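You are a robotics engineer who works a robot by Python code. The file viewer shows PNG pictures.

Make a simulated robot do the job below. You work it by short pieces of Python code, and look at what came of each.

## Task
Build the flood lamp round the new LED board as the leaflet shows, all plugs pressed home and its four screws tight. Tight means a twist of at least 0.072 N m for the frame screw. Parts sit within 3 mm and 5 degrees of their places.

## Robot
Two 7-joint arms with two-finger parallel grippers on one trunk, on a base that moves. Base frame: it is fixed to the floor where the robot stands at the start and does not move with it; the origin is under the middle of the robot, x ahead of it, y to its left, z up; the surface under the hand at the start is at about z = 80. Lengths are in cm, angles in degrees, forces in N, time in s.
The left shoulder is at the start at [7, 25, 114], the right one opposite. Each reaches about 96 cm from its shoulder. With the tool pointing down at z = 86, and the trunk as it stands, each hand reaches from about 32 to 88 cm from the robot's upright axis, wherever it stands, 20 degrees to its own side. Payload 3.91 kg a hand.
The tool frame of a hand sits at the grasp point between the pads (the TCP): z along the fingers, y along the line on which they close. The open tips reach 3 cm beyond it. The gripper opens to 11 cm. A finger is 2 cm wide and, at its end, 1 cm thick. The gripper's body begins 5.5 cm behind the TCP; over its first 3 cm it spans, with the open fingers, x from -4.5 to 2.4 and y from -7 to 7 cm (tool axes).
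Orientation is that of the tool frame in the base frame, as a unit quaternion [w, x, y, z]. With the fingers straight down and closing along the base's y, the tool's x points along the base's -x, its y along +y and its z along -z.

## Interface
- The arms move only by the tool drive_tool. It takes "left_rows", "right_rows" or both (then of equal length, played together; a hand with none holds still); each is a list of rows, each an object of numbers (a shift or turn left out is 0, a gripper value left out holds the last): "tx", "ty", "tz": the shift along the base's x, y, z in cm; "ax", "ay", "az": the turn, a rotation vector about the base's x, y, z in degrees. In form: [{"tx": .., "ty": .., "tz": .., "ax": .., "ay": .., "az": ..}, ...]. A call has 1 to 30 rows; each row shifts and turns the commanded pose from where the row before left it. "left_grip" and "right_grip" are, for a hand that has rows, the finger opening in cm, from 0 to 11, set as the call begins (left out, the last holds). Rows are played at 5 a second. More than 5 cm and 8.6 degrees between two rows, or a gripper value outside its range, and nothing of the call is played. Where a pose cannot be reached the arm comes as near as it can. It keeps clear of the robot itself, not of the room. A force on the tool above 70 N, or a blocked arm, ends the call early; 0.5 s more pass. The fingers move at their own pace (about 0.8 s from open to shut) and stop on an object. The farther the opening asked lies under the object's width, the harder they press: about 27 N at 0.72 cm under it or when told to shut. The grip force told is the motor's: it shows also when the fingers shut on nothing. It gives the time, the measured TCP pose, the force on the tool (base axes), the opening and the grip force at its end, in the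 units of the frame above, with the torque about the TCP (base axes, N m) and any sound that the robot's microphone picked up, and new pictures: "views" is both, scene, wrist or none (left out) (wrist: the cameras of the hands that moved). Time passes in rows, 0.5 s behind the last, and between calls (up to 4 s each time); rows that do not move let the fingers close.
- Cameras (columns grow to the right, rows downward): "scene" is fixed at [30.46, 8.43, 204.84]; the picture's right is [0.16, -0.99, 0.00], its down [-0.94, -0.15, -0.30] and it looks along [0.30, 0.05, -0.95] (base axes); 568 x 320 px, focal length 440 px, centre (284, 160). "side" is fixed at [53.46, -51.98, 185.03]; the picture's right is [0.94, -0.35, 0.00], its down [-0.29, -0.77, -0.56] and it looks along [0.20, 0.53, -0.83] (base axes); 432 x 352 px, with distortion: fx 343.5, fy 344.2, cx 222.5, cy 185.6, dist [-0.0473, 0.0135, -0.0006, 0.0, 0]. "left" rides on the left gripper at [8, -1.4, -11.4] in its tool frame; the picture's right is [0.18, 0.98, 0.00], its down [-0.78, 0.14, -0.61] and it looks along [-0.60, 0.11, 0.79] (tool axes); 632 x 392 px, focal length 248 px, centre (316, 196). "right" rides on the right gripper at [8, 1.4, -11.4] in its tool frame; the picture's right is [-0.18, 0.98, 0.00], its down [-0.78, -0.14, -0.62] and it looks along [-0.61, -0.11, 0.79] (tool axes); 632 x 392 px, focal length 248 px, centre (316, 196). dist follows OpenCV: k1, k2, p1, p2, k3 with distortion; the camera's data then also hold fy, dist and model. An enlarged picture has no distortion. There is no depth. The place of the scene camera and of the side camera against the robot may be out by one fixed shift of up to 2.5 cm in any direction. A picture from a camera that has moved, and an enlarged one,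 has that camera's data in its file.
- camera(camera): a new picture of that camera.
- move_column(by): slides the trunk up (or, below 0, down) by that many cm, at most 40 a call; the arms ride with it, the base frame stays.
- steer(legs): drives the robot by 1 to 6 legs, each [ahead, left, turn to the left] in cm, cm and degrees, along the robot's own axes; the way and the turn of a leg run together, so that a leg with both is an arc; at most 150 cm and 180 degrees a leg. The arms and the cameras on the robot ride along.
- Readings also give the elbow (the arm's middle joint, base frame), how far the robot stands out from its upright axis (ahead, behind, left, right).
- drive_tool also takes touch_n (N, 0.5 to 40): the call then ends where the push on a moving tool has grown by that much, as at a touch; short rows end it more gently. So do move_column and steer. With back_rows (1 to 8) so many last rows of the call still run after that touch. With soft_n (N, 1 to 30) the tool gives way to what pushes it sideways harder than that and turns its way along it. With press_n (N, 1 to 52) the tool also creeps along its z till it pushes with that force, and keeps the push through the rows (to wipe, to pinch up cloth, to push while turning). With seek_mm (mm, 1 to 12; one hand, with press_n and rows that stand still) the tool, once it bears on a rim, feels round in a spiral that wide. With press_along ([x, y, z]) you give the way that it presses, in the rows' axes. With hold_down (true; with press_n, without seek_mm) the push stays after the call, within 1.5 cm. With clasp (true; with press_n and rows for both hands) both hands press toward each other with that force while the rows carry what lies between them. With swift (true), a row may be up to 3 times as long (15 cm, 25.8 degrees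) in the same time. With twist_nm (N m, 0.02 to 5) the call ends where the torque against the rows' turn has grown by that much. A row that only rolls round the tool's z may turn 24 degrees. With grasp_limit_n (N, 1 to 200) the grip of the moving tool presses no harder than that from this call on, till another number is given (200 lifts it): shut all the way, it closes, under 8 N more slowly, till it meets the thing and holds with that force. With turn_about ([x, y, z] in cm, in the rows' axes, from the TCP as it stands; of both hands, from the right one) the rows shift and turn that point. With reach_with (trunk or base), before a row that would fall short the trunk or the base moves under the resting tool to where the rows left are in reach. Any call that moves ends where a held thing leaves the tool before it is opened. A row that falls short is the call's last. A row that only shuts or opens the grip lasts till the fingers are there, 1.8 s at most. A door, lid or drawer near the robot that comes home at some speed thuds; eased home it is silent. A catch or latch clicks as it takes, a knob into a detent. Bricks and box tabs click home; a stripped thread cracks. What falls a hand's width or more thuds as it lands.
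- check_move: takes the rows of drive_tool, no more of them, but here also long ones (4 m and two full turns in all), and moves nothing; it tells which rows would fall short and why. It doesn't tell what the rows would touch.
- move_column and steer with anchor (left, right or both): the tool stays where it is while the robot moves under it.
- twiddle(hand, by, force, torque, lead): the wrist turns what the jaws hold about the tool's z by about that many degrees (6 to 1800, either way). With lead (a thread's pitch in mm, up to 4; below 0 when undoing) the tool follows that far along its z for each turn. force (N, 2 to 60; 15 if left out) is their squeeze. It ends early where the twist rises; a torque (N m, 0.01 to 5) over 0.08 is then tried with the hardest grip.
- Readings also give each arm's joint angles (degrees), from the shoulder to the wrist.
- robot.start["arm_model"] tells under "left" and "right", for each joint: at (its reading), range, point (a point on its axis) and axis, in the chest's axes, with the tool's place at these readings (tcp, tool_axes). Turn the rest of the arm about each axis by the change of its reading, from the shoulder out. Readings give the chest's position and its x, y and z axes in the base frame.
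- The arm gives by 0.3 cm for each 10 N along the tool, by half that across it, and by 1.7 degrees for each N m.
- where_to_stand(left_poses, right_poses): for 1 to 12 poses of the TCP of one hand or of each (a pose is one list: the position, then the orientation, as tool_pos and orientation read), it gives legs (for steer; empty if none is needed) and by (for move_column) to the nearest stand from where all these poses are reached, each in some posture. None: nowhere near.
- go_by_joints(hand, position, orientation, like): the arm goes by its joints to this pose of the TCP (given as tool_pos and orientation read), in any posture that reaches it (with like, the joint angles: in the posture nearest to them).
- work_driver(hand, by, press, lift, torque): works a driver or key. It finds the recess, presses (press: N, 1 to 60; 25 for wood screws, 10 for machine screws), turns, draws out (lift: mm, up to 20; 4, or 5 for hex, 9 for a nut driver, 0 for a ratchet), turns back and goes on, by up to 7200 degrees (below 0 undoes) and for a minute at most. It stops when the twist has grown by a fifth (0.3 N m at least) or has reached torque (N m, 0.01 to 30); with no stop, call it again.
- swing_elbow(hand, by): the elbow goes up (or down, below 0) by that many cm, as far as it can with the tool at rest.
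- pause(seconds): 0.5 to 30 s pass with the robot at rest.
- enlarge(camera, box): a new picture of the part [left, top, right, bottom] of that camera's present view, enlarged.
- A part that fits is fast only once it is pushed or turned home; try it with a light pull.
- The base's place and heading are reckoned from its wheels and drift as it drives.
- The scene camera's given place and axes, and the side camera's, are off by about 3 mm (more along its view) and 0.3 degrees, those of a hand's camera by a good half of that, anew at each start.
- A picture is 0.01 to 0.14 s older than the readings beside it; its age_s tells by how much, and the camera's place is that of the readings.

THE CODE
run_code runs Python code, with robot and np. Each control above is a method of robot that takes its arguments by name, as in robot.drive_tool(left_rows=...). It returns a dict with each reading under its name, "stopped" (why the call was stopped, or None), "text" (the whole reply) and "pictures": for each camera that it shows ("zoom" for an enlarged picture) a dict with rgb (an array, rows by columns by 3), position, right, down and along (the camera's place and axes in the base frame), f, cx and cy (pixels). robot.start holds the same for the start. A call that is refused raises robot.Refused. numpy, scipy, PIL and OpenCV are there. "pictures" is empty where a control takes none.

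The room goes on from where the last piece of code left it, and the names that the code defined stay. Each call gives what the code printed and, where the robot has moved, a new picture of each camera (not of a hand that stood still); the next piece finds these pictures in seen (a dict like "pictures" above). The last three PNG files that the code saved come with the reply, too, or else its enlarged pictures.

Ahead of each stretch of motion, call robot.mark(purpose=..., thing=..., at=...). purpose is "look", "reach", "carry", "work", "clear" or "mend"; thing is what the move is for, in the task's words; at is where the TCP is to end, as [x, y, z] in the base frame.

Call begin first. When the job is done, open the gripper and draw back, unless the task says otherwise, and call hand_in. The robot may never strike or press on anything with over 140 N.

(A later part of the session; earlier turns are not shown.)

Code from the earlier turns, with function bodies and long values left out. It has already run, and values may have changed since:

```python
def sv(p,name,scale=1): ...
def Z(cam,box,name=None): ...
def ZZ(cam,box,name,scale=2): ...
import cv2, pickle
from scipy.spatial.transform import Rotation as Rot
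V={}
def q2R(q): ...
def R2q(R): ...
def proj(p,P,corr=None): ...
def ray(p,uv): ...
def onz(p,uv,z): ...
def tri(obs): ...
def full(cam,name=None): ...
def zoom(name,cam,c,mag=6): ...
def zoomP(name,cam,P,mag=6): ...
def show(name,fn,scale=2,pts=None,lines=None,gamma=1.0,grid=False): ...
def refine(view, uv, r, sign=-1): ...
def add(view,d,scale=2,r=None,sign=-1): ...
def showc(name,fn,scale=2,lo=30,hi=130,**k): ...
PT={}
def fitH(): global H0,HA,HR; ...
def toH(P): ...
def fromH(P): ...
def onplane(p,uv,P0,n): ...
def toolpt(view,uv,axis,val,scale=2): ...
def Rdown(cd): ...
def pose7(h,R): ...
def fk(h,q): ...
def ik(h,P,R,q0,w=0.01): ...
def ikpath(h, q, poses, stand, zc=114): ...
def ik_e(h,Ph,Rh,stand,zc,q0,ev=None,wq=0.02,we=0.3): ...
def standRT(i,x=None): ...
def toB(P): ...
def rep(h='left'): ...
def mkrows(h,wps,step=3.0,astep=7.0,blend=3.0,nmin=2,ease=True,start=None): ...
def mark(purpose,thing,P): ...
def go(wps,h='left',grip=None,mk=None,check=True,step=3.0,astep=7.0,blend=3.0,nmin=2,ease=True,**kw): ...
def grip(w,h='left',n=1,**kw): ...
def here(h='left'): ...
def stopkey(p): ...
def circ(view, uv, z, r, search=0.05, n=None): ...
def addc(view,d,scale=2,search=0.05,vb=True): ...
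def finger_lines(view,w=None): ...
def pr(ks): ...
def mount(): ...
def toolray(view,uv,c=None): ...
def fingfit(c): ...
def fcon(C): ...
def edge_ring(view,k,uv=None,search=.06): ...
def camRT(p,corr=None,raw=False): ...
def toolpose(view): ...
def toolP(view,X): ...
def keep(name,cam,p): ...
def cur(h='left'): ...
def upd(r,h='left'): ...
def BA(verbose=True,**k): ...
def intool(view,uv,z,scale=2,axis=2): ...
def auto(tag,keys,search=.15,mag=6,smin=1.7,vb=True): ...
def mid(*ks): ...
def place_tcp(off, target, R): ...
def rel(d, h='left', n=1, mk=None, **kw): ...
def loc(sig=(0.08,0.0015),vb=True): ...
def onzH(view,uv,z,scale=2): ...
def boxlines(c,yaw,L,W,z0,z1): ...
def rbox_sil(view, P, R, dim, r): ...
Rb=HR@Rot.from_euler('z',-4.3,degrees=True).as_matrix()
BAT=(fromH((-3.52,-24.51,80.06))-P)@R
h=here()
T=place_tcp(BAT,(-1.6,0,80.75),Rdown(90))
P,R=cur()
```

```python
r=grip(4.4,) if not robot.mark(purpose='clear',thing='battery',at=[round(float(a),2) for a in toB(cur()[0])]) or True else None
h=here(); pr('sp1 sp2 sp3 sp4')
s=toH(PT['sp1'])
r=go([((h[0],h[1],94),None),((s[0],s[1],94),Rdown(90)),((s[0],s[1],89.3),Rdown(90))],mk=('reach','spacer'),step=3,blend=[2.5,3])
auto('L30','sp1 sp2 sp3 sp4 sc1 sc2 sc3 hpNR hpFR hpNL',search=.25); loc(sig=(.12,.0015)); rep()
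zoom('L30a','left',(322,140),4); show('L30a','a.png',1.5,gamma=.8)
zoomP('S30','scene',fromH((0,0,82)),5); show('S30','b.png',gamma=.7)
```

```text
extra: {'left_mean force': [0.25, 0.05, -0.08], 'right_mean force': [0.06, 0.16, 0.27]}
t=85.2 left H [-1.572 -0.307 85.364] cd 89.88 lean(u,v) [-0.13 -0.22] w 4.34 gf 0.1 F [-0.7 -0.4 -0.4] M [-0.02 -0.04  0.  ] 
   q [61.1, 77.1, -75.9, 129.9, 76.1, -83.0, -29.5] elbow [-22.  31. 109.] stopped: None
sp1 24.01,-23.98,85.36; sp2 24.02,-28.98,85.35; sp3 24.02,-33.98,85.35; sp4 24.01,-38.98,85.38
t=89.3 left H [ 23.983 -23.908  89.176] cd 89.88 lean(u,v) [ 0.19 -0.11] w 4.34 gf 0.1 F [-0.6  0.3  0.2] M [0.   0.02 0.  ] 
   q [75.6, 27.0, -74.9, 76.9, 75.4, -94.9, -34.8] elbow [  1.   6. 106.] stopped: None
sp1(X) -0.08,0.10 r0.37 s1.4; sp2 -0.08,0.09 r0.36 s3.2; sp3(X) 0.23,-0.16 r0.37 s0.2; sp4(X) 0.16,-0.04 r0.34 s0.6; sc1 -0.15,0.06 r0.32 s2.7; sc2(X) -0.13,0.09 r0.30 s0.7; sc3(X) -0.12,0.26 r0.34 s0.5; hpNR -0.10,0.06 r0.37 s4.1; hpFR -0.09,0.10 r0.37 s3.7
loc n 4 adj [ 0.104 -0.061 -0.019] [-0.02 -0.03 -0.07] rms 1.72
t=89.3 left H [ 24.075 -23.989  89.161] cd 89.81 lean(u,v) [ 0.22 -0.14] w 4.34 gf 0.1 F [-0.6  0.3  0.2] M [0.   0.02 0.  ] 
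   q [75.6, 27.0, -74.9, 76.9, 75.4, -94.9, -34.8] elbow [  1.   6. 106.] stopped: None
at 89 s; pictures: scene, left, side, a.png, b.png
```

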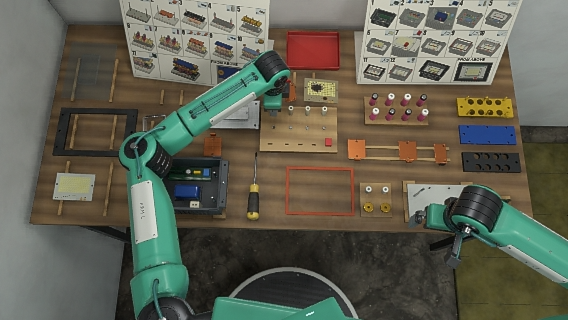

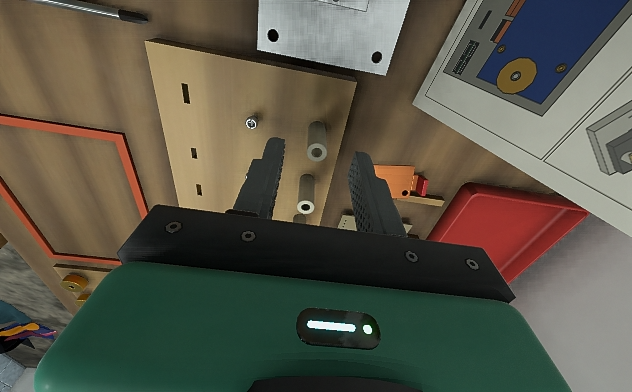

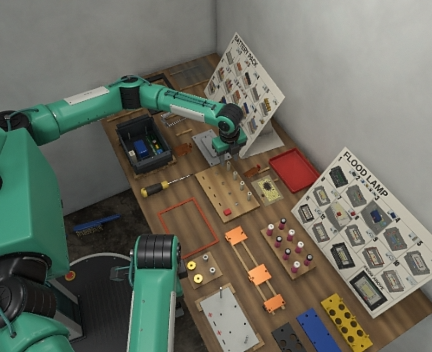

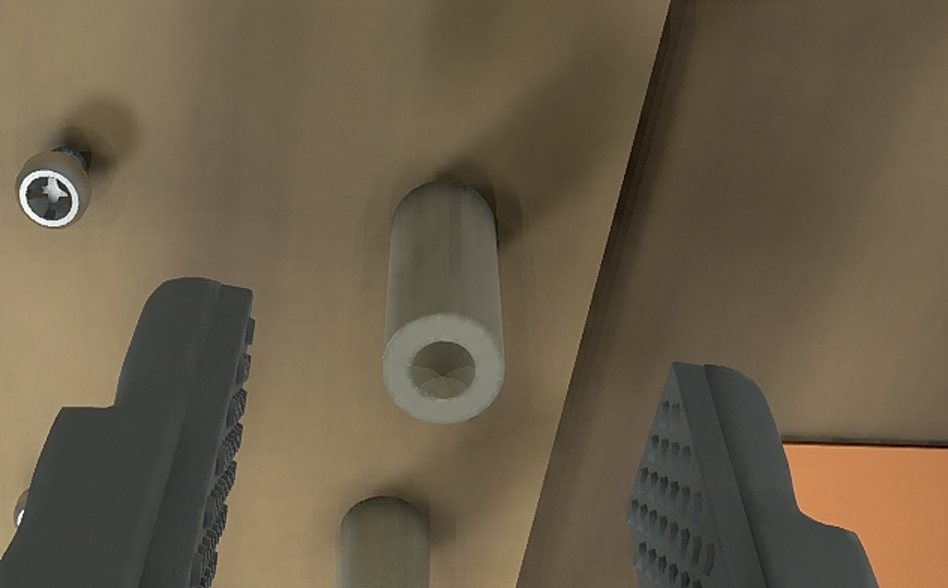

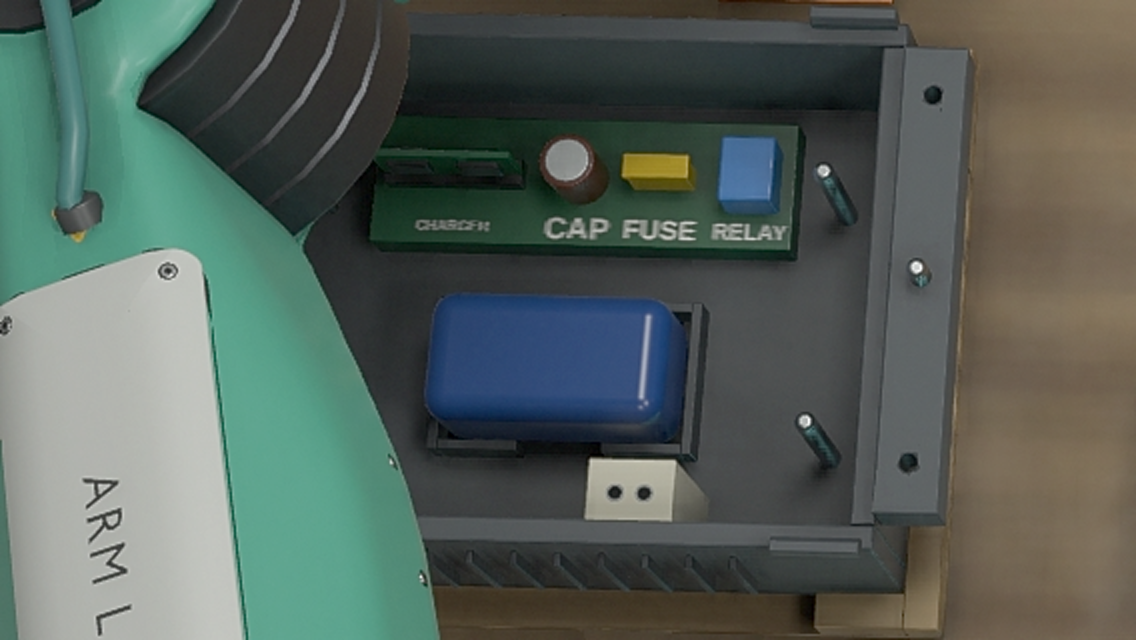

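```python
def spacer_pick(k,tag):
    s=toH(PT[k])
    go([((s[0],s[1],86.6),None)],mk=('reach','spacer'),step=1.2,grip=2.4)
    grip(0)
    others=[x for x in 'sc1 sc2 sc3 sc4 hpNR hpFR'.split()]+[x for x in('sp2','sp3','sp4') if x>k]
    auto(tag,others,search=.25,vb=False); loc(sig=(.12,.0015))
    zoom(tag+'a','left',(322,150),5); P,R=cur(); zt=P[2]-85.35
    u,rr,sc=circ(tag+'a',proj(V[tag+'a'],P+R@[0,0,zt]),85.35,0.365,.3); top=intool(tag+'a',u,zt,1); print('top',top,'r',rr,'s',sc)
    return np.array([top[0],top[1],zt+3.9])
def spacer_hover(S,stud,tag):
    h=here(); t=toH(PT[stud]); T=place_tcp(S,(t[0],t[1],86.5),Rdown(90))
    go([((h[0],h[1],96.2),None),((T[0],T[1],96.2),Rdown(90)),(T,Rdown(90))],mk=('carry','spacer'),step=3,blend=[3.5,2.2])
    auto(tag,[x for x in 'sFL sNL sFR sNR pL pR tFL tNL tFR tNR so1 so2'.split()],search=.25,smin=1.5); loc(sig=(.12,.0015))
    zoom(tag+'a','left',(322,145),5); P,R=cur(); e=t-toH(P+R@S); print('to stud',e)
    u,rr,sc=circ(tag+'a',proj(V[tag+'a'],P+R@(S-[0,0,3.9])),(P+R@(S-[0,0,3.9]))[2],0.365,.15); print('top now',intool(tag+'a',u,S[2]-3.9,1),sc)
    th=np.linspace(0,2*np.pi,40); ring=np.c_[np.cos(th),np.sin(th),0*th]
    show(tag+'a','a.png',1.5,gamma=.7,lines=[P+(S+ring*.68)@R.T],pts=[PT[stud]]); return e
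zoom('L30p','left',(335,45),4)
S=spacer_pick('sp1','L31'); e=spacer_hover(S,'tFL','L32')
```

```text
t=90.5 left H [ 23.927 -23.898  86.824] cd 90.44 lean(u,v) [0.05 0.01] w 2.34 gf 0.2 F [-0.5  0.1 -0.2] M [-0.01  0.   -0.01] 
   q [74.3, 27.1, -76.4, 76.6, 74.7, -92.5, -34.4] elbow [  1.   5. 105.] stopped: None
  extra: {'left_mean force': [-0.5, -0.06, 0.0], 'right_mean force': [0.19, 0.12, -0.32]}
t=91.1 left H [ 23.872 -24.045  86.789] cd 90.43 lean(u,v) [0.04 0.05] w 1.28 gf 27.1 F [ 0.2  0.2 -0.2] M [0.02 0.01 0.  ] 
   q [74.3, 26.9, -76.4, 76.2, 74.7, -92.5, -34.5] elbow [  1.   5. 105.] stopped: None
loc n 3 adj [ 0.186  0.074 -0.039] [ 0.04 -0.03 -0.09] rms 2.37
top [-0.004 -0.006  1.395] r 0.3680341274337685 s 0.9149091903467382
t=95.8 left H [ 3.36   7.596 91.906] cd 89.91 lean(u,v) [ 0.26 -0.04] w 1.28 gf 27.1 F [-0.1  0.3 -0.3] M [-0.01  0.   -0.01] 
   q [66.6, 83.1, -69.6, 120.4, 85.9, -88.6, -45.4] elbow [-25.  32. 112.] stopped: None
sFL -0.05,-0.04 r0.26 s2.0; sNL -0.07,-0.08 r0.26 s2.7; sFR(X) -0.09,0.13 r0.23 s0.2; sNR(X) -0.21,0.06 r0.26 s0.2; pL -0.04,-0.10 r0.15 s2.1; tFL(X) 0.21,0.06 r0.11 s0.8; tNL -0.01,-0.08 r0.15 s2.3; tFR(X) 0.18,0.17 r0.13 s0.3; tNR(X) 0.06,-0.20 r0.15 s0.3; so1(X) -0.06,-0.19 r0.18 s0.2; so2(X) -0.26,-0.07 r0.19 s0.2
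loc n 4 adj [ 0.039  0.069 -0.026] [-0.01 -0.02 -0.12] rms 1.65
to stud [ 0.173 -0.049 -0.972]
top now [-0.004 -0.006  1.395] 2.434247640759987
at 96 s; pictures: scene, left, side, a.png
```

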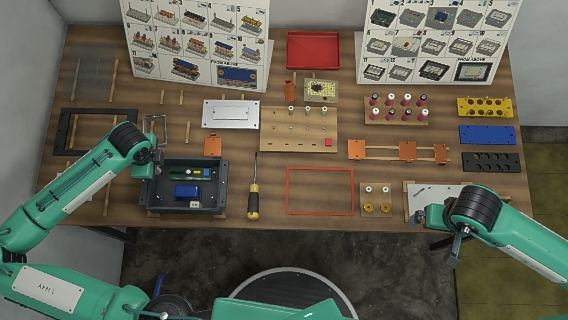

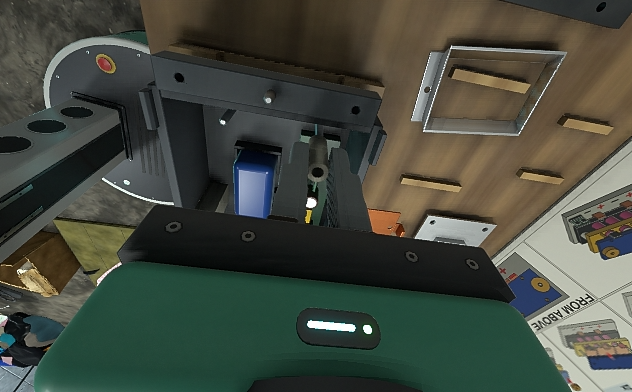

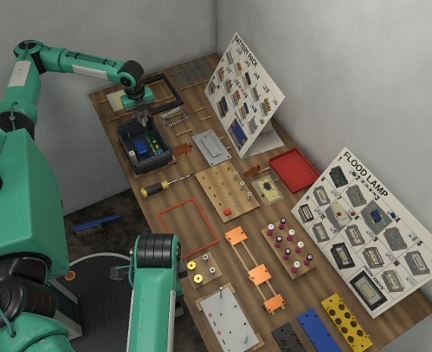

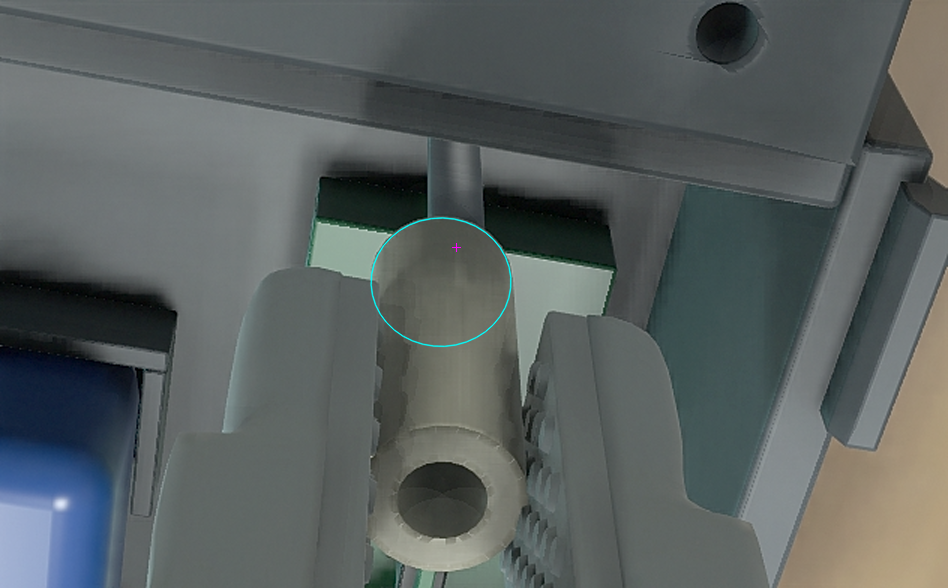

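```python
zoom('L32r','left',(490,90),4)
def spacer_set(S,e,tag):
    z0=(cur()[0]+cur()[1]@S)[2]
    r=rel([(e[0]*.9,e[1]*.9,-0.35),(0,0,-1.2),(0,0,-(z0-80.8-1.55)+0.6),(0,0,-0.85)],n=[2,4,5,4],mk=('carry','spacer'),touch_n=4)
    P,R=cur(); print('spacer bottom',toH(P+R@S))
    zoom(tag+'a','left',(322,145),4); show(tag+'a','a.png',1.5,gamma=.7); return (P+R@S)[2]
zb=spacer_set(S,e,'L33')
```

```text
extra: {'stopped in row 15 (left hand)': "the force on the tool changed by as much as was asked; the commanded pose now lies on the row's line, as far along as the tool got"}
t=100.0 left H [ 3.661  7.688 86.024] cd 89.86 lean(u,v) [ 0.28 -0.02] w 1.28 gf 27.5 F [ 0.3 -0.7 -1.1] M [-0.02  0.02  0.  ] 
   q [63.9, 81.8, -76.2, 118.5, 80.8, -80.9, -45.4] elbow [-24.  32. 111.] stopped: stopped in row 15 (left hand): the force on the tool changed by as much as was asked; the commanded pose now lies on the row's line, as far along as the tool got
spacer bottom [ 3.68   7.682 80.729]
at 100 s; pictures: scene, left, side, a.png
```

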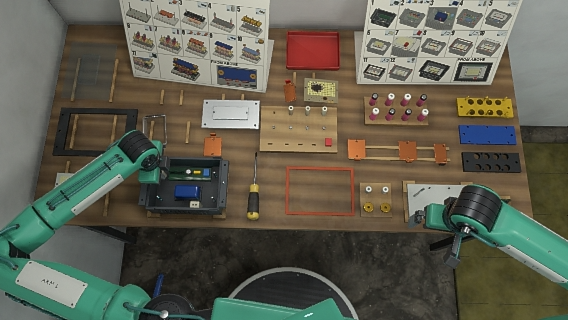

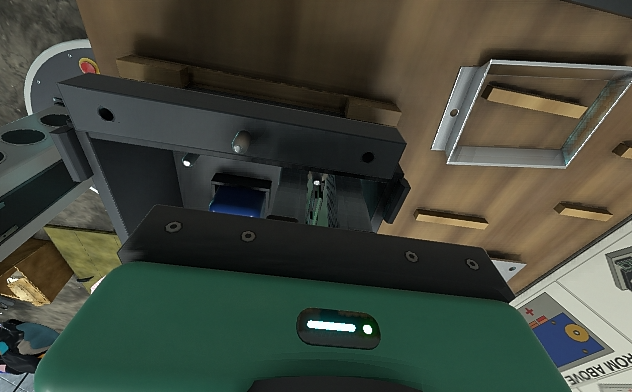

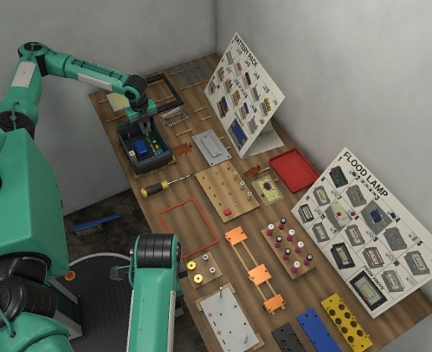

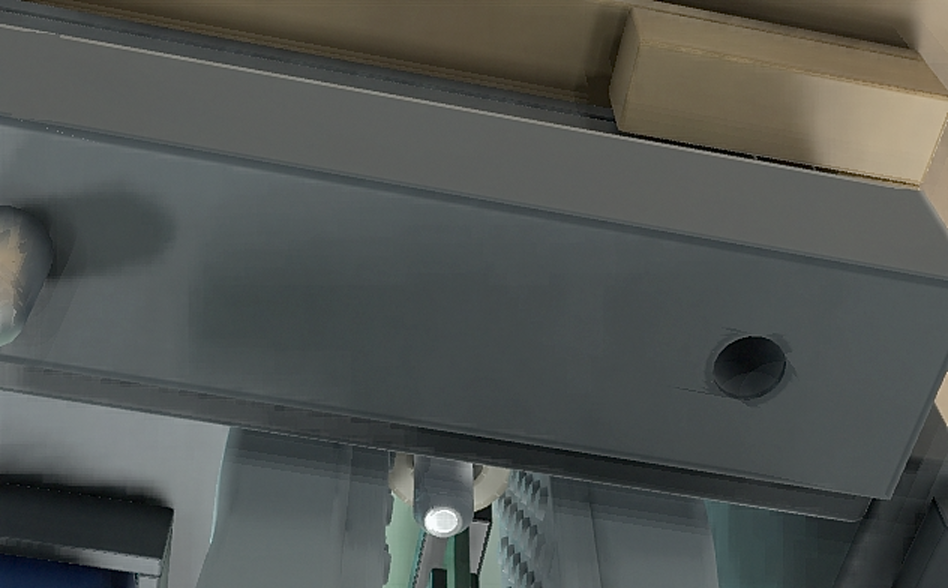

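```python
def release(w,thing):
    mark('clear',thing,cur()[0]); return grip(w)
def spacer_reach(k,tag):
    h=here(); s=toH(PT[k])
    go([((h[0],h[1],93.5),None),((s[0],s[1],93.5),Rdown(90)),((s[0],s[1],89.3),Rdown(90))],mk=('reach','spacer'),step=3.3,blend=[2.5,3])
    auto(tag,[x for x in 'sc1 sc2 sc3 sc4 hpNR hpFR'.split()]+[x for x in('sp2','sp3','sp4') if x>=k],search=.25,smin=1.5); loc(sig=(.12,.0015)); print(here())
zoom('L33r','left',(520,115),3.5)
release(2.1,'spacer')
spacer_reach('sp2','L34'); S=spacer_pick('sp2','L35'); e=spacer_hover(S,'tNL','L36')
```

```text
extra: {'left_mean force': [-0.2, 0.0, -0.34], 'right_mean force': [0.06, -0.13, 0.19]}
t=100.5 left H [ 3.754  7.721 86.053] cd 89.89 lean(u,v) [ 0.25 -0.02] w 2.08 gf 0.0 F [-0.2  0.3  0.1] M [0.01 0.02 0.03] 
   q [64.0, 81.7, -76.1, 118.3, 80.8, -81.0, -45.5] elbow [-24.  32. 111.] stopped: None
t=105.1 left H [ 23.911 -28.928  89.213] cd 89.93 lean(u,v) [0.24 0.03] w 2.08 gf 0.1 F [0.  0.3 0.3] M [0.02 0.04 0.02] 
   q [77.4, 21.2, -77.3, 73.3, 76.0, -93.9, -32.1] elbow [  2.   1. 106.] stopped: None
sc1 -0.06,0.02 r0.33 s2.7; sc2 -0.06,-0.01 r0.32 s2.6; sc3 0.09,-0.03 r0.32 s2.3; sc4(X) -0.20,0.27 r0.30 s0.6; sp2 0.01,-0.02 r0.37 s2.0; sp3 0.02,-0.04 r0.37 s2.7; sp4(X) 0.11,0.20 r0.36 s0.2
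loc n 5 adj [ 0.035 -0.029 -0.129] [-0.05 -0.02 -0.16] rms 2.53
[ 23.922 -28.976  89.091]
t=106.4 left H [ 23.92  -29.108  86.621] cd 89.89 lean(u,v) [0.08 0.07] w 2.4 gf 0.0 F [-0.7 -0.1 -0.6] M [-0.01  0.    0.  ] 
   q [75.6, 20.7, -77.9, 72.1, 74.7, -92.1, -32.8] elbow [  2.   1. 105.] stopped: None
  extra: {'left_mean force': [-0.11, 0.03, -0.08], 'right_mean force': [0.01, 0.16, -0.24]}
t=107.0 left H [ 24.089 -29.045  86.662] cd 89.90 lean(u,v) [0.04 0.14] w 1.27 gf 27.1 F [ 0.3  0.4 -0.6] M [ 0.03 -0.02  0.03] 
   q [75.6, 20.6, -77.9, 71.8, 74.8, -92.2, -32.9] elbow [  2.   1. 105.] stopped: None
loc n 2 adj [0.071 0.016 0.036] [-0.01 -0.01 -0.04] rms 0.51
top [0.005 0.007 1.35 ] r 0.3683010320337381 s 1.3002135375995219
t=112.5 left H [-3.864  7.601 91.959] cd 89.96 lean(u,v) [-0.09 -0.07] w 1.27 gf 26.7 F [ 0.   0.3 -0.1] M [ 0.01  0.01 -0.04] 
   q [63.8, 92.0, -69.8, 131.8, 86.5, -84.9, -42.2] elbow [-30.  34. 114.] stopped: None
sFL -0.07,0.03 r0.26 s2.8; sNL -0.09,-0.01 r0.26 s2.0; sNR(X) 0.11,0.20 r0.23 s0.2; pL -0.06,-0.03 r0.15 s2.2; tFL -0.09,0.00 r0.15 s2.4; tNL(X) 0.05,0.30 r0.11 s1.0; tFR(X) 0.26,0.16 r0.12 s0.2; tNR(X) -0.12,0.24 r0.13 s0.3; so1(X) 0.19,0.01 r0.17 s0.2; so2(X) -0.03,0.11 r0.17 s0.2
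loc n 4 adj [ 0.08   0.009 -0.059] [-0.02 -0.07 -0.07] rms 1.30
to stud [ 0.162  0.011 -1.056]
top now [0.003 0.009 1.35 ] 2.450293460746576
at 113 s; pictures: scene, left, side, a.png
```

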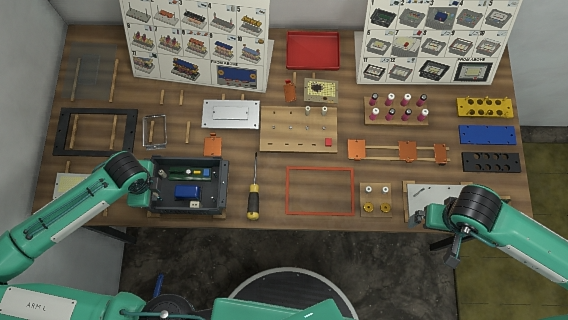

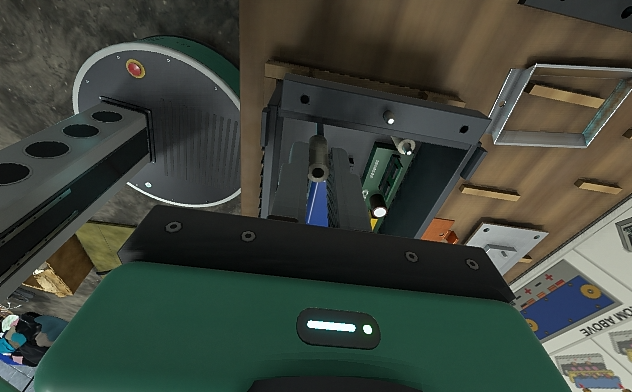

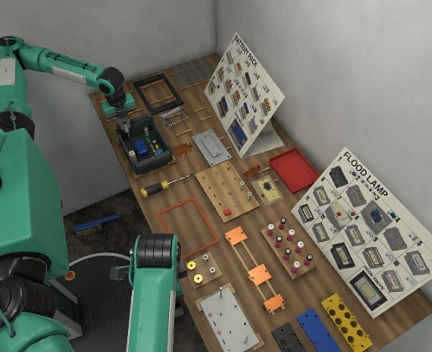

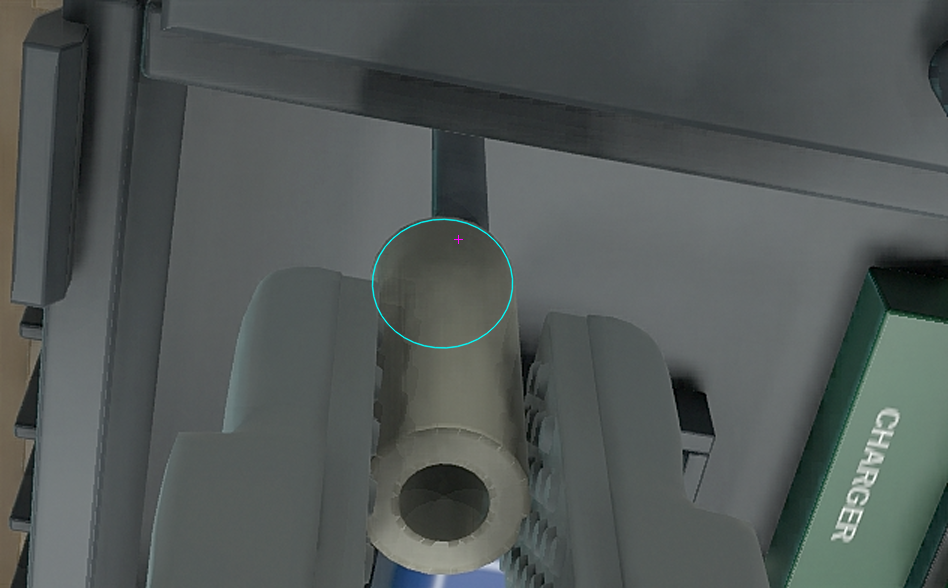

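```python
zb=spacer_set(S,e*[.85,1,1],'L37')
if zb<81.05:
    show('L37a','b.png',1.2,gamma=.7)
    release(2.1,'spacer')
    spacer_reach('sp3','L38'); S=spacer_pick('sp3','L39'); e=spacer_hover(S,'tFR','L40')
```

```text
extra: {'stopped in row 15 (left hand)': "the force on the tool changed by as much as was asked; the commanded pose now lies on the row's line, as far along as the tool got"}
t=116.8 left H [-3.707  7.493 85.877] cd 89.99 lean(u,v) [-0.1  -0.43] w 1.27 gf 27.1 F [ 0.2 -0.1  0.3] M [-0.02 -0.05 -0.04] 
   q [57.7, 90.2, -74.2, 129.7, 79.5, -76.9, -41.5] elbow [-29.  33. 114.] stopped: stopped in row 15 (left hand): the force on the tool changed by as much as was asked; the commanded pose now lies on the row's line, as far along as the tool got
spacer bottom [-3.709  7.458 80.627]
  extra: {'left_mean force': [0.1, -0.18, -0.09], 'right_mean force': [0.08, 0.41, 0.25]}
t=117.5 left H [-3.716  7.512 85.887] cd 89.99 lean(u,v) [-0.13 -0.44] w 2.1 gf 0.1 F [-0.1 -0.1  0.4] M [0. 0. 0.] 
   q [57.7, 90.2, -74.2, 129.7, 79.6, -77.0, -41.6] elbow [-29.  33. 114.] stopped: None
t=122.1 left H [ 24.095 -34.088  89.322] cd 90.05 lean(u,v) [0.18 0.27] w 2.1 gf 0.1 F [-0.2  0.1 -0.3] M [-0.02 -0.01  0.01] 
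   q [76.5, 13.8, -74.5, 67.1, 72.7, -95.8, -31.7] elbow [  2.  -3. 106.] stopped: None
sc2 -0.00,0.07 r0.32 s2.3; sc3 0.03,0.03 r0.32 s2.7; sc4 0.02,0.05 r0.32 s2.4; sp3(X) 0.02,0.03 r0.37 s0.9; sp4 0.04,0.06 r0.37 s3.1
loc n 4 adj [-0.012 -0.07  -0.04 ] [-0.02 -0.03 -0.09] rms 1.10
[ 24.067 -34.163  89.286]
t=124.1 left H [ 24.041 -33.734  86.564] cd 90.03 lean(u,v) [0.04 0.28] w 2.37 gf 0.0 F [-1.3  0.4  0.5] M [ 0.03 -0.01 -0.02] 
   q [74.4, 14.0, -75.1, 66.6, 71.3, -93.9, -32.2] elbow [  2.  -3. 104.] stopped: None
  extra: {'left_mean force': [-0.1, -0.12, 0.21], 'right_mean force': [-0.05, 0.19, -0.07]}
t=124.7 left H [ 24.033 -33.742  86.548] cd 90.03 lean(u,v) [-0.03  0.28] w 1.29 gf 27.2 F [0.6 0.6 0.3] M [ 0.    0.   -0.05] 
   q [74.4, 14.0, -75.1, 66.5, 71.3, -93.9, -32.2] elbow [  2.  -3. 104.] stopped: None
loc n 3 adj [ 0.067 -0.07  -0.093] [-0.04 -0.02 -0.27] rms 1.14
top [-0.186 -0.013  1.111] r 0.36669372995509614 s 0.8348622212246603
t=128.6 left H [ 3.504 -7.488 91.705] cd 89.99 lean(u,v) [-0.03  0.27] w 1.27 gf 27.5 F [ 0.1 -0.5 -0.4] M [-0.01  0.03  0.04] 
   q [69.4, 62.7, -71.8, 124.0, 81.8, -95.2, -22.8] elbow [-13.  26. 108.] stopped: None
sFR(X) -0.15,0.22 r0.27 s0.9; sNR -0.09,-0.10 r0.26 s2.8; pR -0.06,-0.13 r0.19 s2.5; tFR(X) 0.28,0.22 r0.12 s1.2; tNR -0.15,-0.11 r0.15 s1.5; so1 -0.08,-0.10 r0.18 s3.3; so2 -0.08,-0.10 r0.18 s3.3
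loc n 5 adj [ 0.044  0.094 -0.031] [ 0.02 -0.02  0.04] rms 1.99
to stud [ 0.045 -0.051 -1.001]
top now [-0.174 -0.013  1.111] 2.2748522889881784
at 129 s; pictures: scene, left, side, b.png, a.png
```

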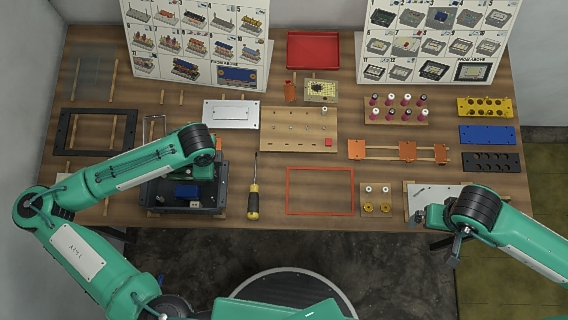

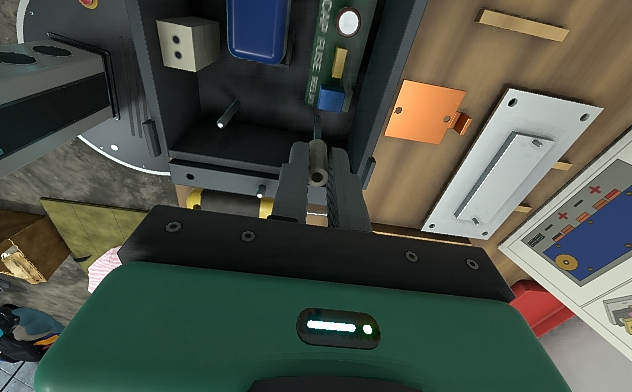

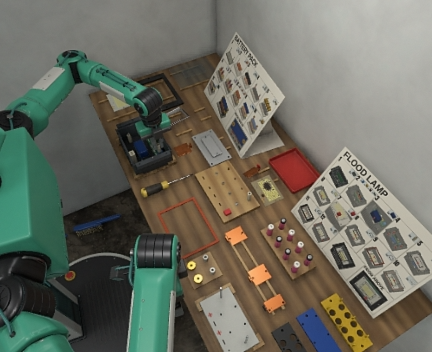

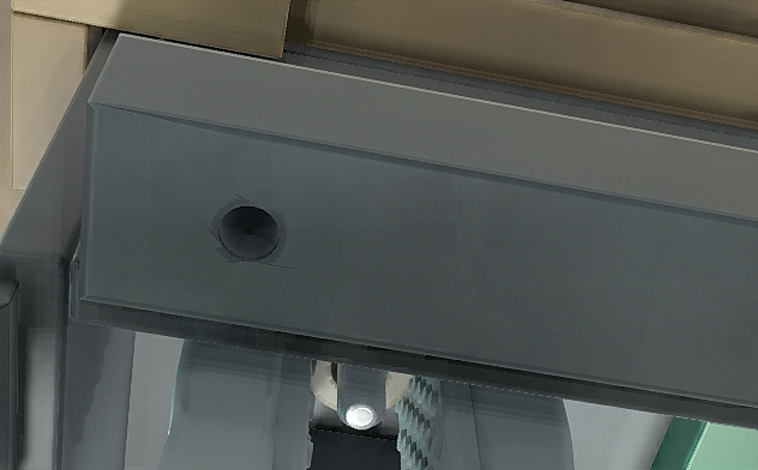

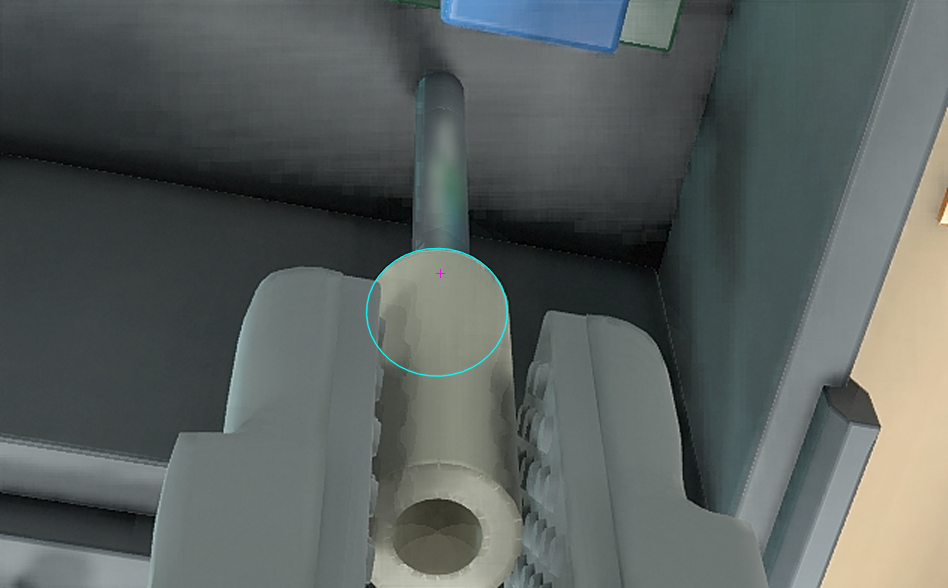

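```python
zb=spacer_set(S,e,'L41')
if zb<81.05:
    show('L41a','b.png',1.2,gamma=.7)
    release(2.1,'spacer')
    spacer_reach('sp4','L42'); S=spacer_pick('sp4','L43'); e=spacer_hover(S,'tNR','L44')
```

```text
extra: {'stopped in row 15 (left hand)': "the force on the tool changed by as much as was asked; the commanded pose now lies on the row's line, as far along as the tool got"}
t=132.8 left H [ 3.652 -7.389 85.783] cd 89.97 lean(u,v) [-0.    0.28] w 1.27 gf 27.5 F [ 0.8 -0.   0.7] M [ 0.02 -0.    0.01] 
   q [63.6, 62.2, -74.6, 122.1, 75.1, -89.7, -23.8] elbow [-13.  25. 106.] stopped: stopped in row 15 (left hand): the force on the tool changed by as much as was asked; the commanded pose now lies on the row's line, as far along as the tool got
spacer bottom [ 3.638 -7.55  80.771]
  extra: {'left_mean force': [-0.11, -0.03, 0.11], 'right_mean force': [0.3, 0.23, 0.05]}
t=134.0 left H [ 3.596 -7.27  85.765] cd 89.97 lean(u,v) [-0.06 -0.15] w 2.09 gf 0.0 F [-0.2  0.3  0.5] M [-0.01 -0.01 -0.01] 
   q [63.4, 62.4, -74.5, 122.1, 75.3, -89.2, -24.1] elbow [-14.  26. 106.] stopped: None
t=138.5 left H [ 24.109 -39.067  89.313] cd 90.52 lean(u,v) [-0.02  0.18] w 2.09 gf 0.0 F [-1.1  0.3  0. ] M [0.   0.02 0.  ] 
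   q [77.7, 7.0, -76.5, 59.7, 73.2, -93.9, -31.0] elbow [  2.  -8. 107.] stopped: None
sc3 -0.04,0.06 r0.32 s2.0; sc4 -0.09,0.03 r0.32 s2.8; sp4 -0.04,0.03 r0.37 s2.0
loc n 3 adj [ 0.042 -0.059 -0.056] [ 0.02 -0.02  0.06] rms 1.18
[ 24.155 -39.127  89.255]
t=140.0 left H [ 23.94  -38.952  86.677] cd 90.52 lean(u,v) [-0.12  0.29] w 2.36 gf 0.0 F [-0.4 -0.6 -0.6] M [-0.   -0.02 -0.02] 
   q [75.7, 6.9, -77.1, 59.3, 71.9, -92.1, -31.3] elbow [  2.  -8. 105.] stopped: None
  extra: {'left_mean force': [-0.06, -0.01, 0.13], 'right_mean force': [-0.33, -0.18, -0.33]}
t=140.5 left H [ 23.935 -38.98   86.666] cd 90.52 lean(u,v) [-0.18  0.37] w 1.3 gf 26.6 F [ 0.3 -0.  -0.1] M [-0.02  0.02  0.01] 
   q [75.7, 6.9, -77.1, 59.2, 71.9, -92.2, -31.3] elbow [  2.  -8. 105.] stopped: None
loc n 2 adj [ 0.063 -0.005 -0.029] [ 0.02 -0.01  0.07] rms 0.80
top [-0.031  0.005  1.285] r 0.3689987243096912 s 1.447190481570851
t=145.5 left H [-3.84  -7.624 91.63 ] cd 89.68 lean(u,v) [0.13 0.08] w 1.3 gf 27.2 F [0.  0.1 0.3] M [-0.06 -0.01 -0.05] 
   q [67.8, 67.3, -71.9, 136.5, 82.0, -94.4, -15.0] elbow [-15.  28. 108.] stopped: None
sFR 0.07,0.04 r0.25 s2.9; sNR(X) 0.26,0.20 r0.27 s0.2; pR(X) 0.26,0.20 r0.17 s0.4; tFR 0.08,0.04 r0.15 s1.8; tNR(X) 0.19,0.32 r0.11 s1.4; so1 0.04,-0.01 r0.18 s3.5; so2 0.04,-0.01 r0.18 s3.4
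loc n 4 adj [-0.038  0.002 -0.005] [-0.02 -0.01 -0.2 ] rms 0.70
to stud [ 0.279  0.037 -0.839]
top now [-0.033  0.006  1.285] 2.182217213374205
at 146 s; pictures: scene, left, side, b.png, a.png
```

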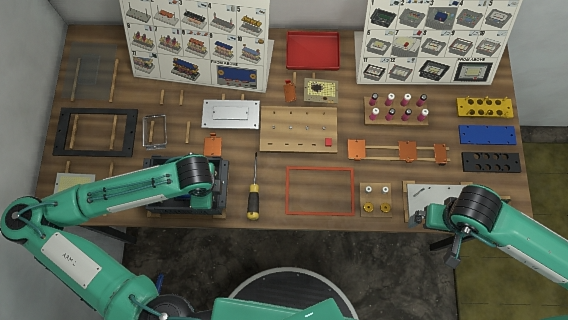

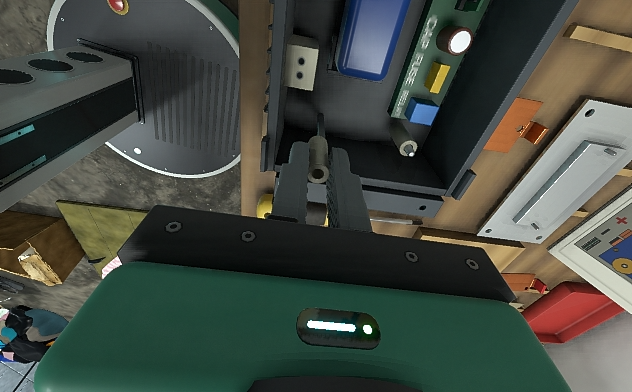

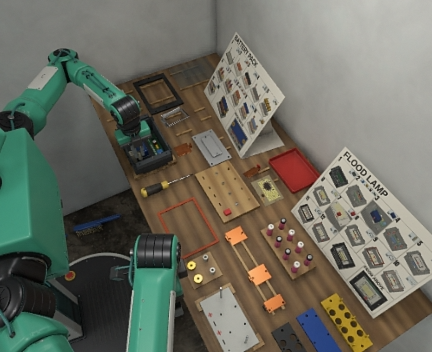

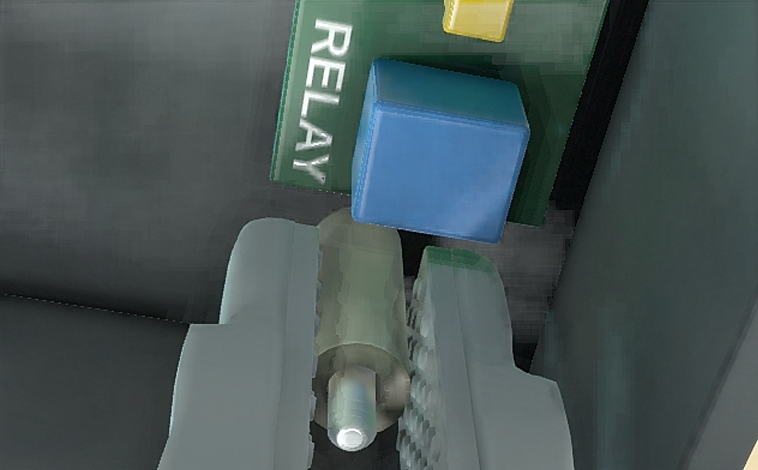

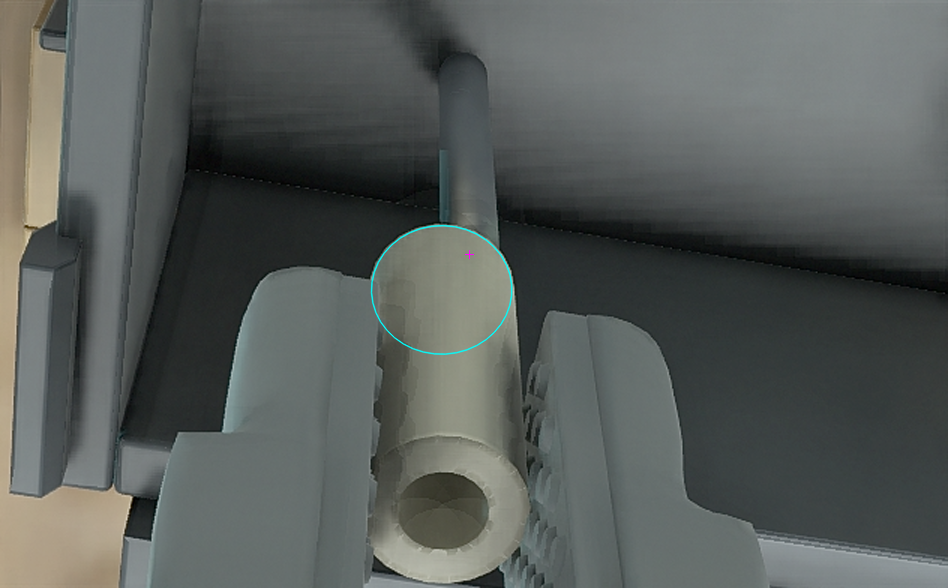

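```python
zb=spacer_set(S,e*[.9,1,1],'L45')
if zb<81.05:
    show('L45a','b.png',1.2,gamma=.7)
    release(2.1,'spacer')
    h=here(); c=toH(mid('hpFL','hpFR','hpNL','hpNR')); print(c)
    go([((h[0],h[1],93),None),((8,-9,93),Rdown(90))],mk=('reach','heat plate'),step=3.3,blend=[2.5],ease=False)
    go([((c[0],c[1],92),Rdown(90)),((c[0],c[1],86.5),Rdown(90))],mk=('reach','heat plate'),step=3.3,grip=5.0)
    auto('L46','hpNL hpFL hpNR hpFR',search=.25); loc(sig=(.12,.0015)); rep()
    zoom('L46a','left',(322,130),2.2); show('L46a','a.png',2,pts=[PT[k] for k in 'hbFL hbFR hbNL hbNR hbpL hbpR'.split()])
    pr('hpNL hpFL hpNR hpFR hbFL hbFR hbNL hbNR hbpL hbpR hb0NR')
    zoomP('D46','side',fromH((0,0,84)),6); show('D46','c.png',2,gamma=.7)
```

```text
t=149.2 left H [-3.576 -7.546 85.758] cd 89.62 lean(u,v) [0.2  0.07] w 1.3 gf 27.1 F [-1.3 -1.2  1. ] M [-0.02  0.01  0.  ] 
   q [61.4, 66.8, -75.6, 134.2, 73.4, -88.9, -16.5] elbow [-16.  27. 106.] stopped: None
spacer bottom [-3.552 -7.57  80.573]
  extra: {'left_mean force': [-0.42, -1.35, 0.17], 'right_mean force': [-0.11, 0.05, 0.33]}
t=149.8 left H [-3.491 -7.403 85.791] cd 89.70 lean(u,v) [0.04 0.06] w 2.09 gf 0.2 F [-0.2 -0.2 -0.1] M [ 0.02  0.02 -0.01] 
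   q [61.3, 66.9, -75.6, 134.0, 73.4, -88.9, -16.7] elbow [-16.  27. 106.] stopped: None
[ 23.62  -10.665  80.938]
t=151.5 left H [ 7.947 -8.96  93.091] cd 90.08 lean(u,v) [ 0.13 -0.44] w 2.09 gf 0.1 F [-0.7 -0.7 -0.5] M [0.01 0.03 0.01] 
   q [71.2, 57.7, -70.1, 116.4, 82.6, -97.2, -25.8] elbow [-10.  23. 108.] stopped: None
t=153.7 left H [ 23.682 -10.965  86.518] cd 89.96 lean(u,v) [0.1  0.18] w 4.99 gf 0.1 F [0.  0.1 0.1] M [0.02 0.01 0.01] 
   q [72.4, 41.6, -74.8, 82.7, 76.3, -91.5, -43.0] elbow [ -4.  15. 105.] stopped: None
hpFL -0.08,-0.00 r0.34 s2.9; hpNR(X) 0.02,0.10 r0.37 s1.0; hpFR -0.05,-0.04 r0.37 s2.4
loc n 2 adj [ 0.08   0.012 -0.036] [ 0.03 -0.01 -0.06] rms 0.29
t=153.7 left H [ 23.758 -10.961  86.479] cd 89.90 lean(u,v) [0.11 0.2 ] w 4.99 gf 0.1 F [0.  0.1 0.1] M [0.02 0.01 0.01] 
   q [72.4, 41.6, -74.8, 82.7, 76.3, -91.5, -43.0] elbow [ -4.  15. 105.] stopped: None
hpNL 20.02,-3.07,80.93; hpFL 27.22,-3.07,80.93; hpNR 20.03,-18.25,80.92; hpFR 27.21,-18.28,80.97; hbFL 25.55,-5.39,81.77; hbFR 25.58,-15.95,81.74; hbNL 21.70,-5.36,81.64; hbNR 21.67,-15.97,81.72; hbpL 23.62,-5.74,82.61; hbpR 23.61,-15.64,82.63; hb0NR 21.67,-15.93,81.06
at 154 s; pictures: scene, left, side, b.png, a.png, c.png
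```

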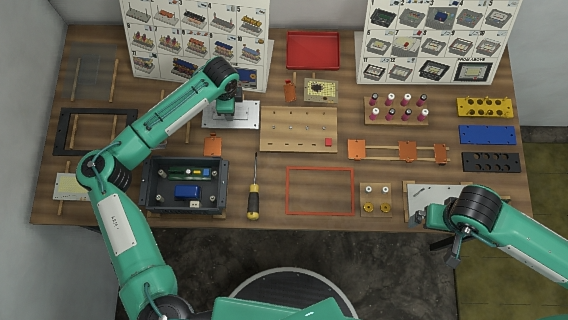

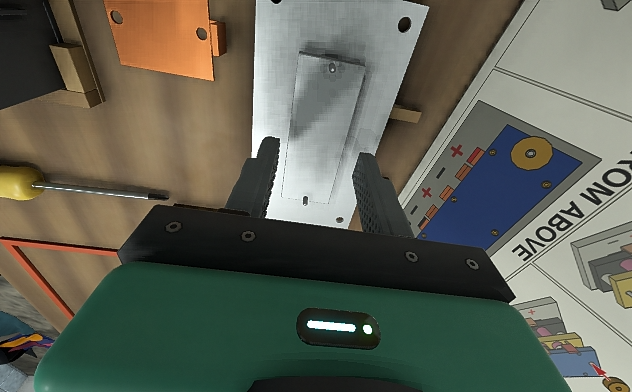

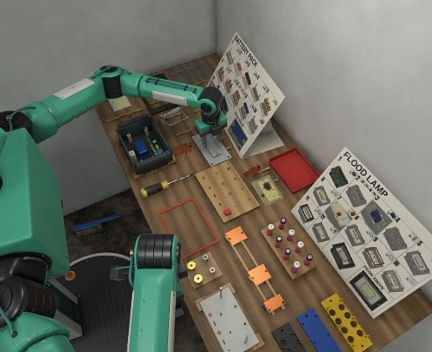

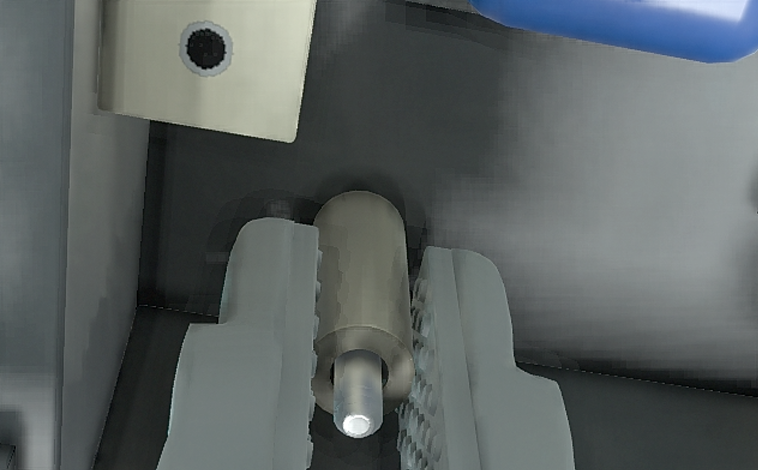

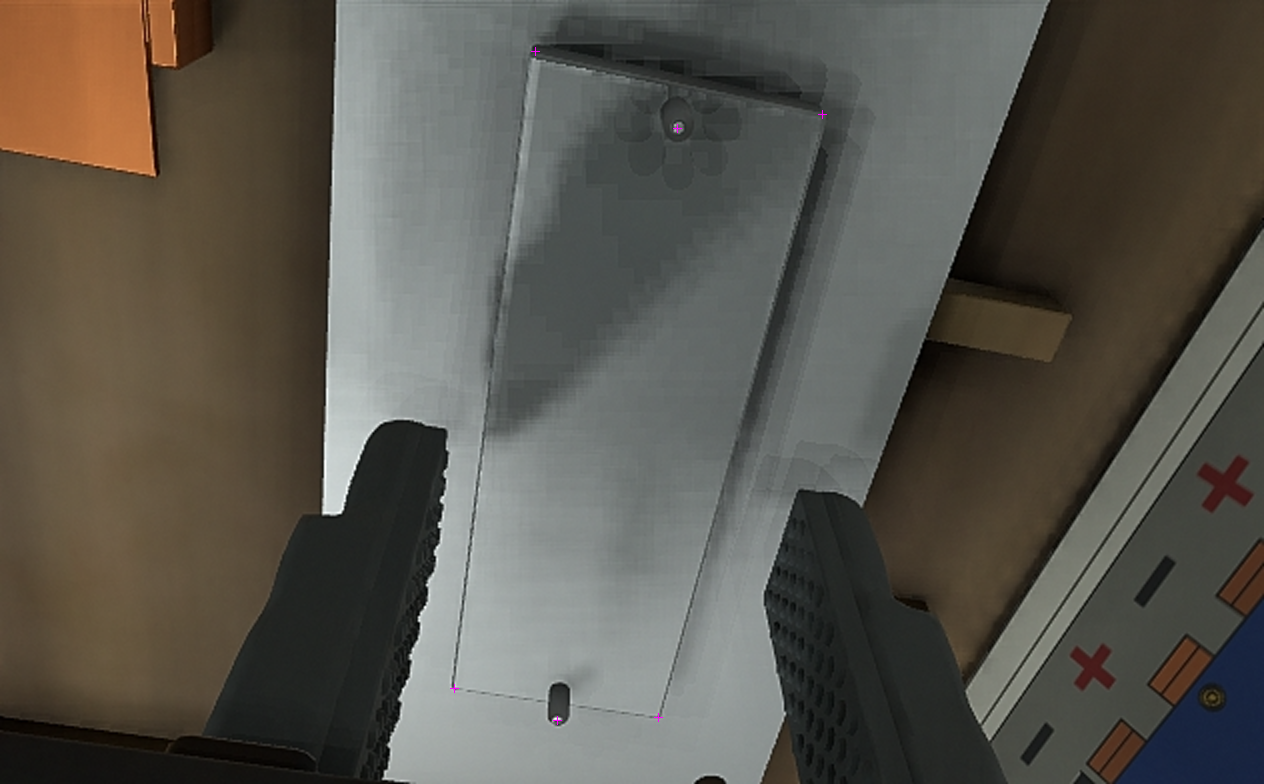

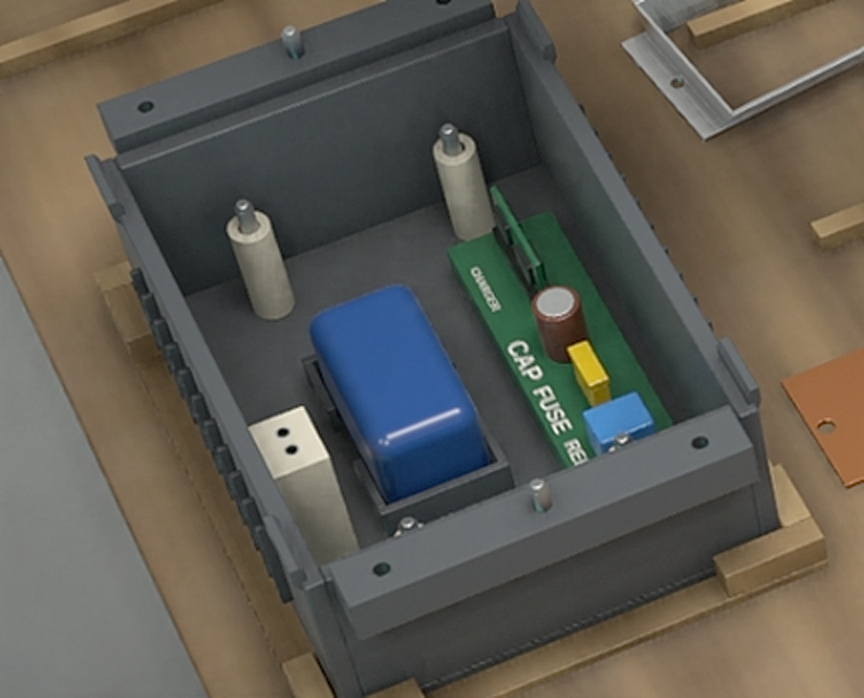

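```python
r=go([((23.63,-10.7,84.08),None)],mk=('reach','heat plate'),step=0.8,touch_n=3)
r=grip(0)
auto('L47','hpNL hpFL hpNR hpFR',search=.25); 
zoom('L47a','left',(335,70),3); zoom('L47b','left',(315,190),4)
zoom('L47c','left',(140,70),3)
show('L47a','a.png',2,pts=[PT[k] for k in 'hbFL hbFR hbNL hbNR hbpL hbpR hpFL hpNL'.split()]); show('L47b','b.png',2,pts=[PT[k] for k in 'hbFL hbFR hbNL hbNR hbpL hbpR hpFR hpNR'.split()])
```

```text
extra: {'stopped in row 6 (left hand)': "the force on the tool changed by as much as was asked; the commanded pose now lies on the row's line, as far along as the tool got"}
t=155.8 left H [ 23.628 -10.763  83.949] cd 90.17 lean(u,v) [0.09 0.21] w 4.99 gf 0.1 F [ 0.  -0.6  0.2] M [0.02 0.02 0.  ] 
   q [70.4, 41.5, -75.1, 82.0, 75.1, -89.4, -43.6] elbow [ -4.  15. 104.] stopped: stopped in row 6 (left hand): the force on the tool changed by as much as was asked; the commanded pose now lies on the row's line, as far along as the tool got
  extra: {'left_mean force': [0.07, 0.25, 0.19], 'right_mean force': [-0.07, -0.15, 0.04]}
t=156.7 left H [ 23.606 -10.743  83.957] cd 90.16 lean(u,v) [0.1  0.22] w 3.97 gf 27.5 F [ 0.4  0.  -0.1] M [-0.08 -0.04  0.05] 
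   q [70.4, 41.6, -75.1, 82.1, 75.1, -89.4, -43.5] elbow [ -4.  15. 104.] stopped: None
hpFL -0.05,-0.07 r0.37 s3.0; hpNR(X) 0.06,-0.28 r0.38 s0.5; hpFR(X) -0.03,0.14 r0.37 s0.2
at 157 s; pictures: scene, left, side, a.png, b.png
```

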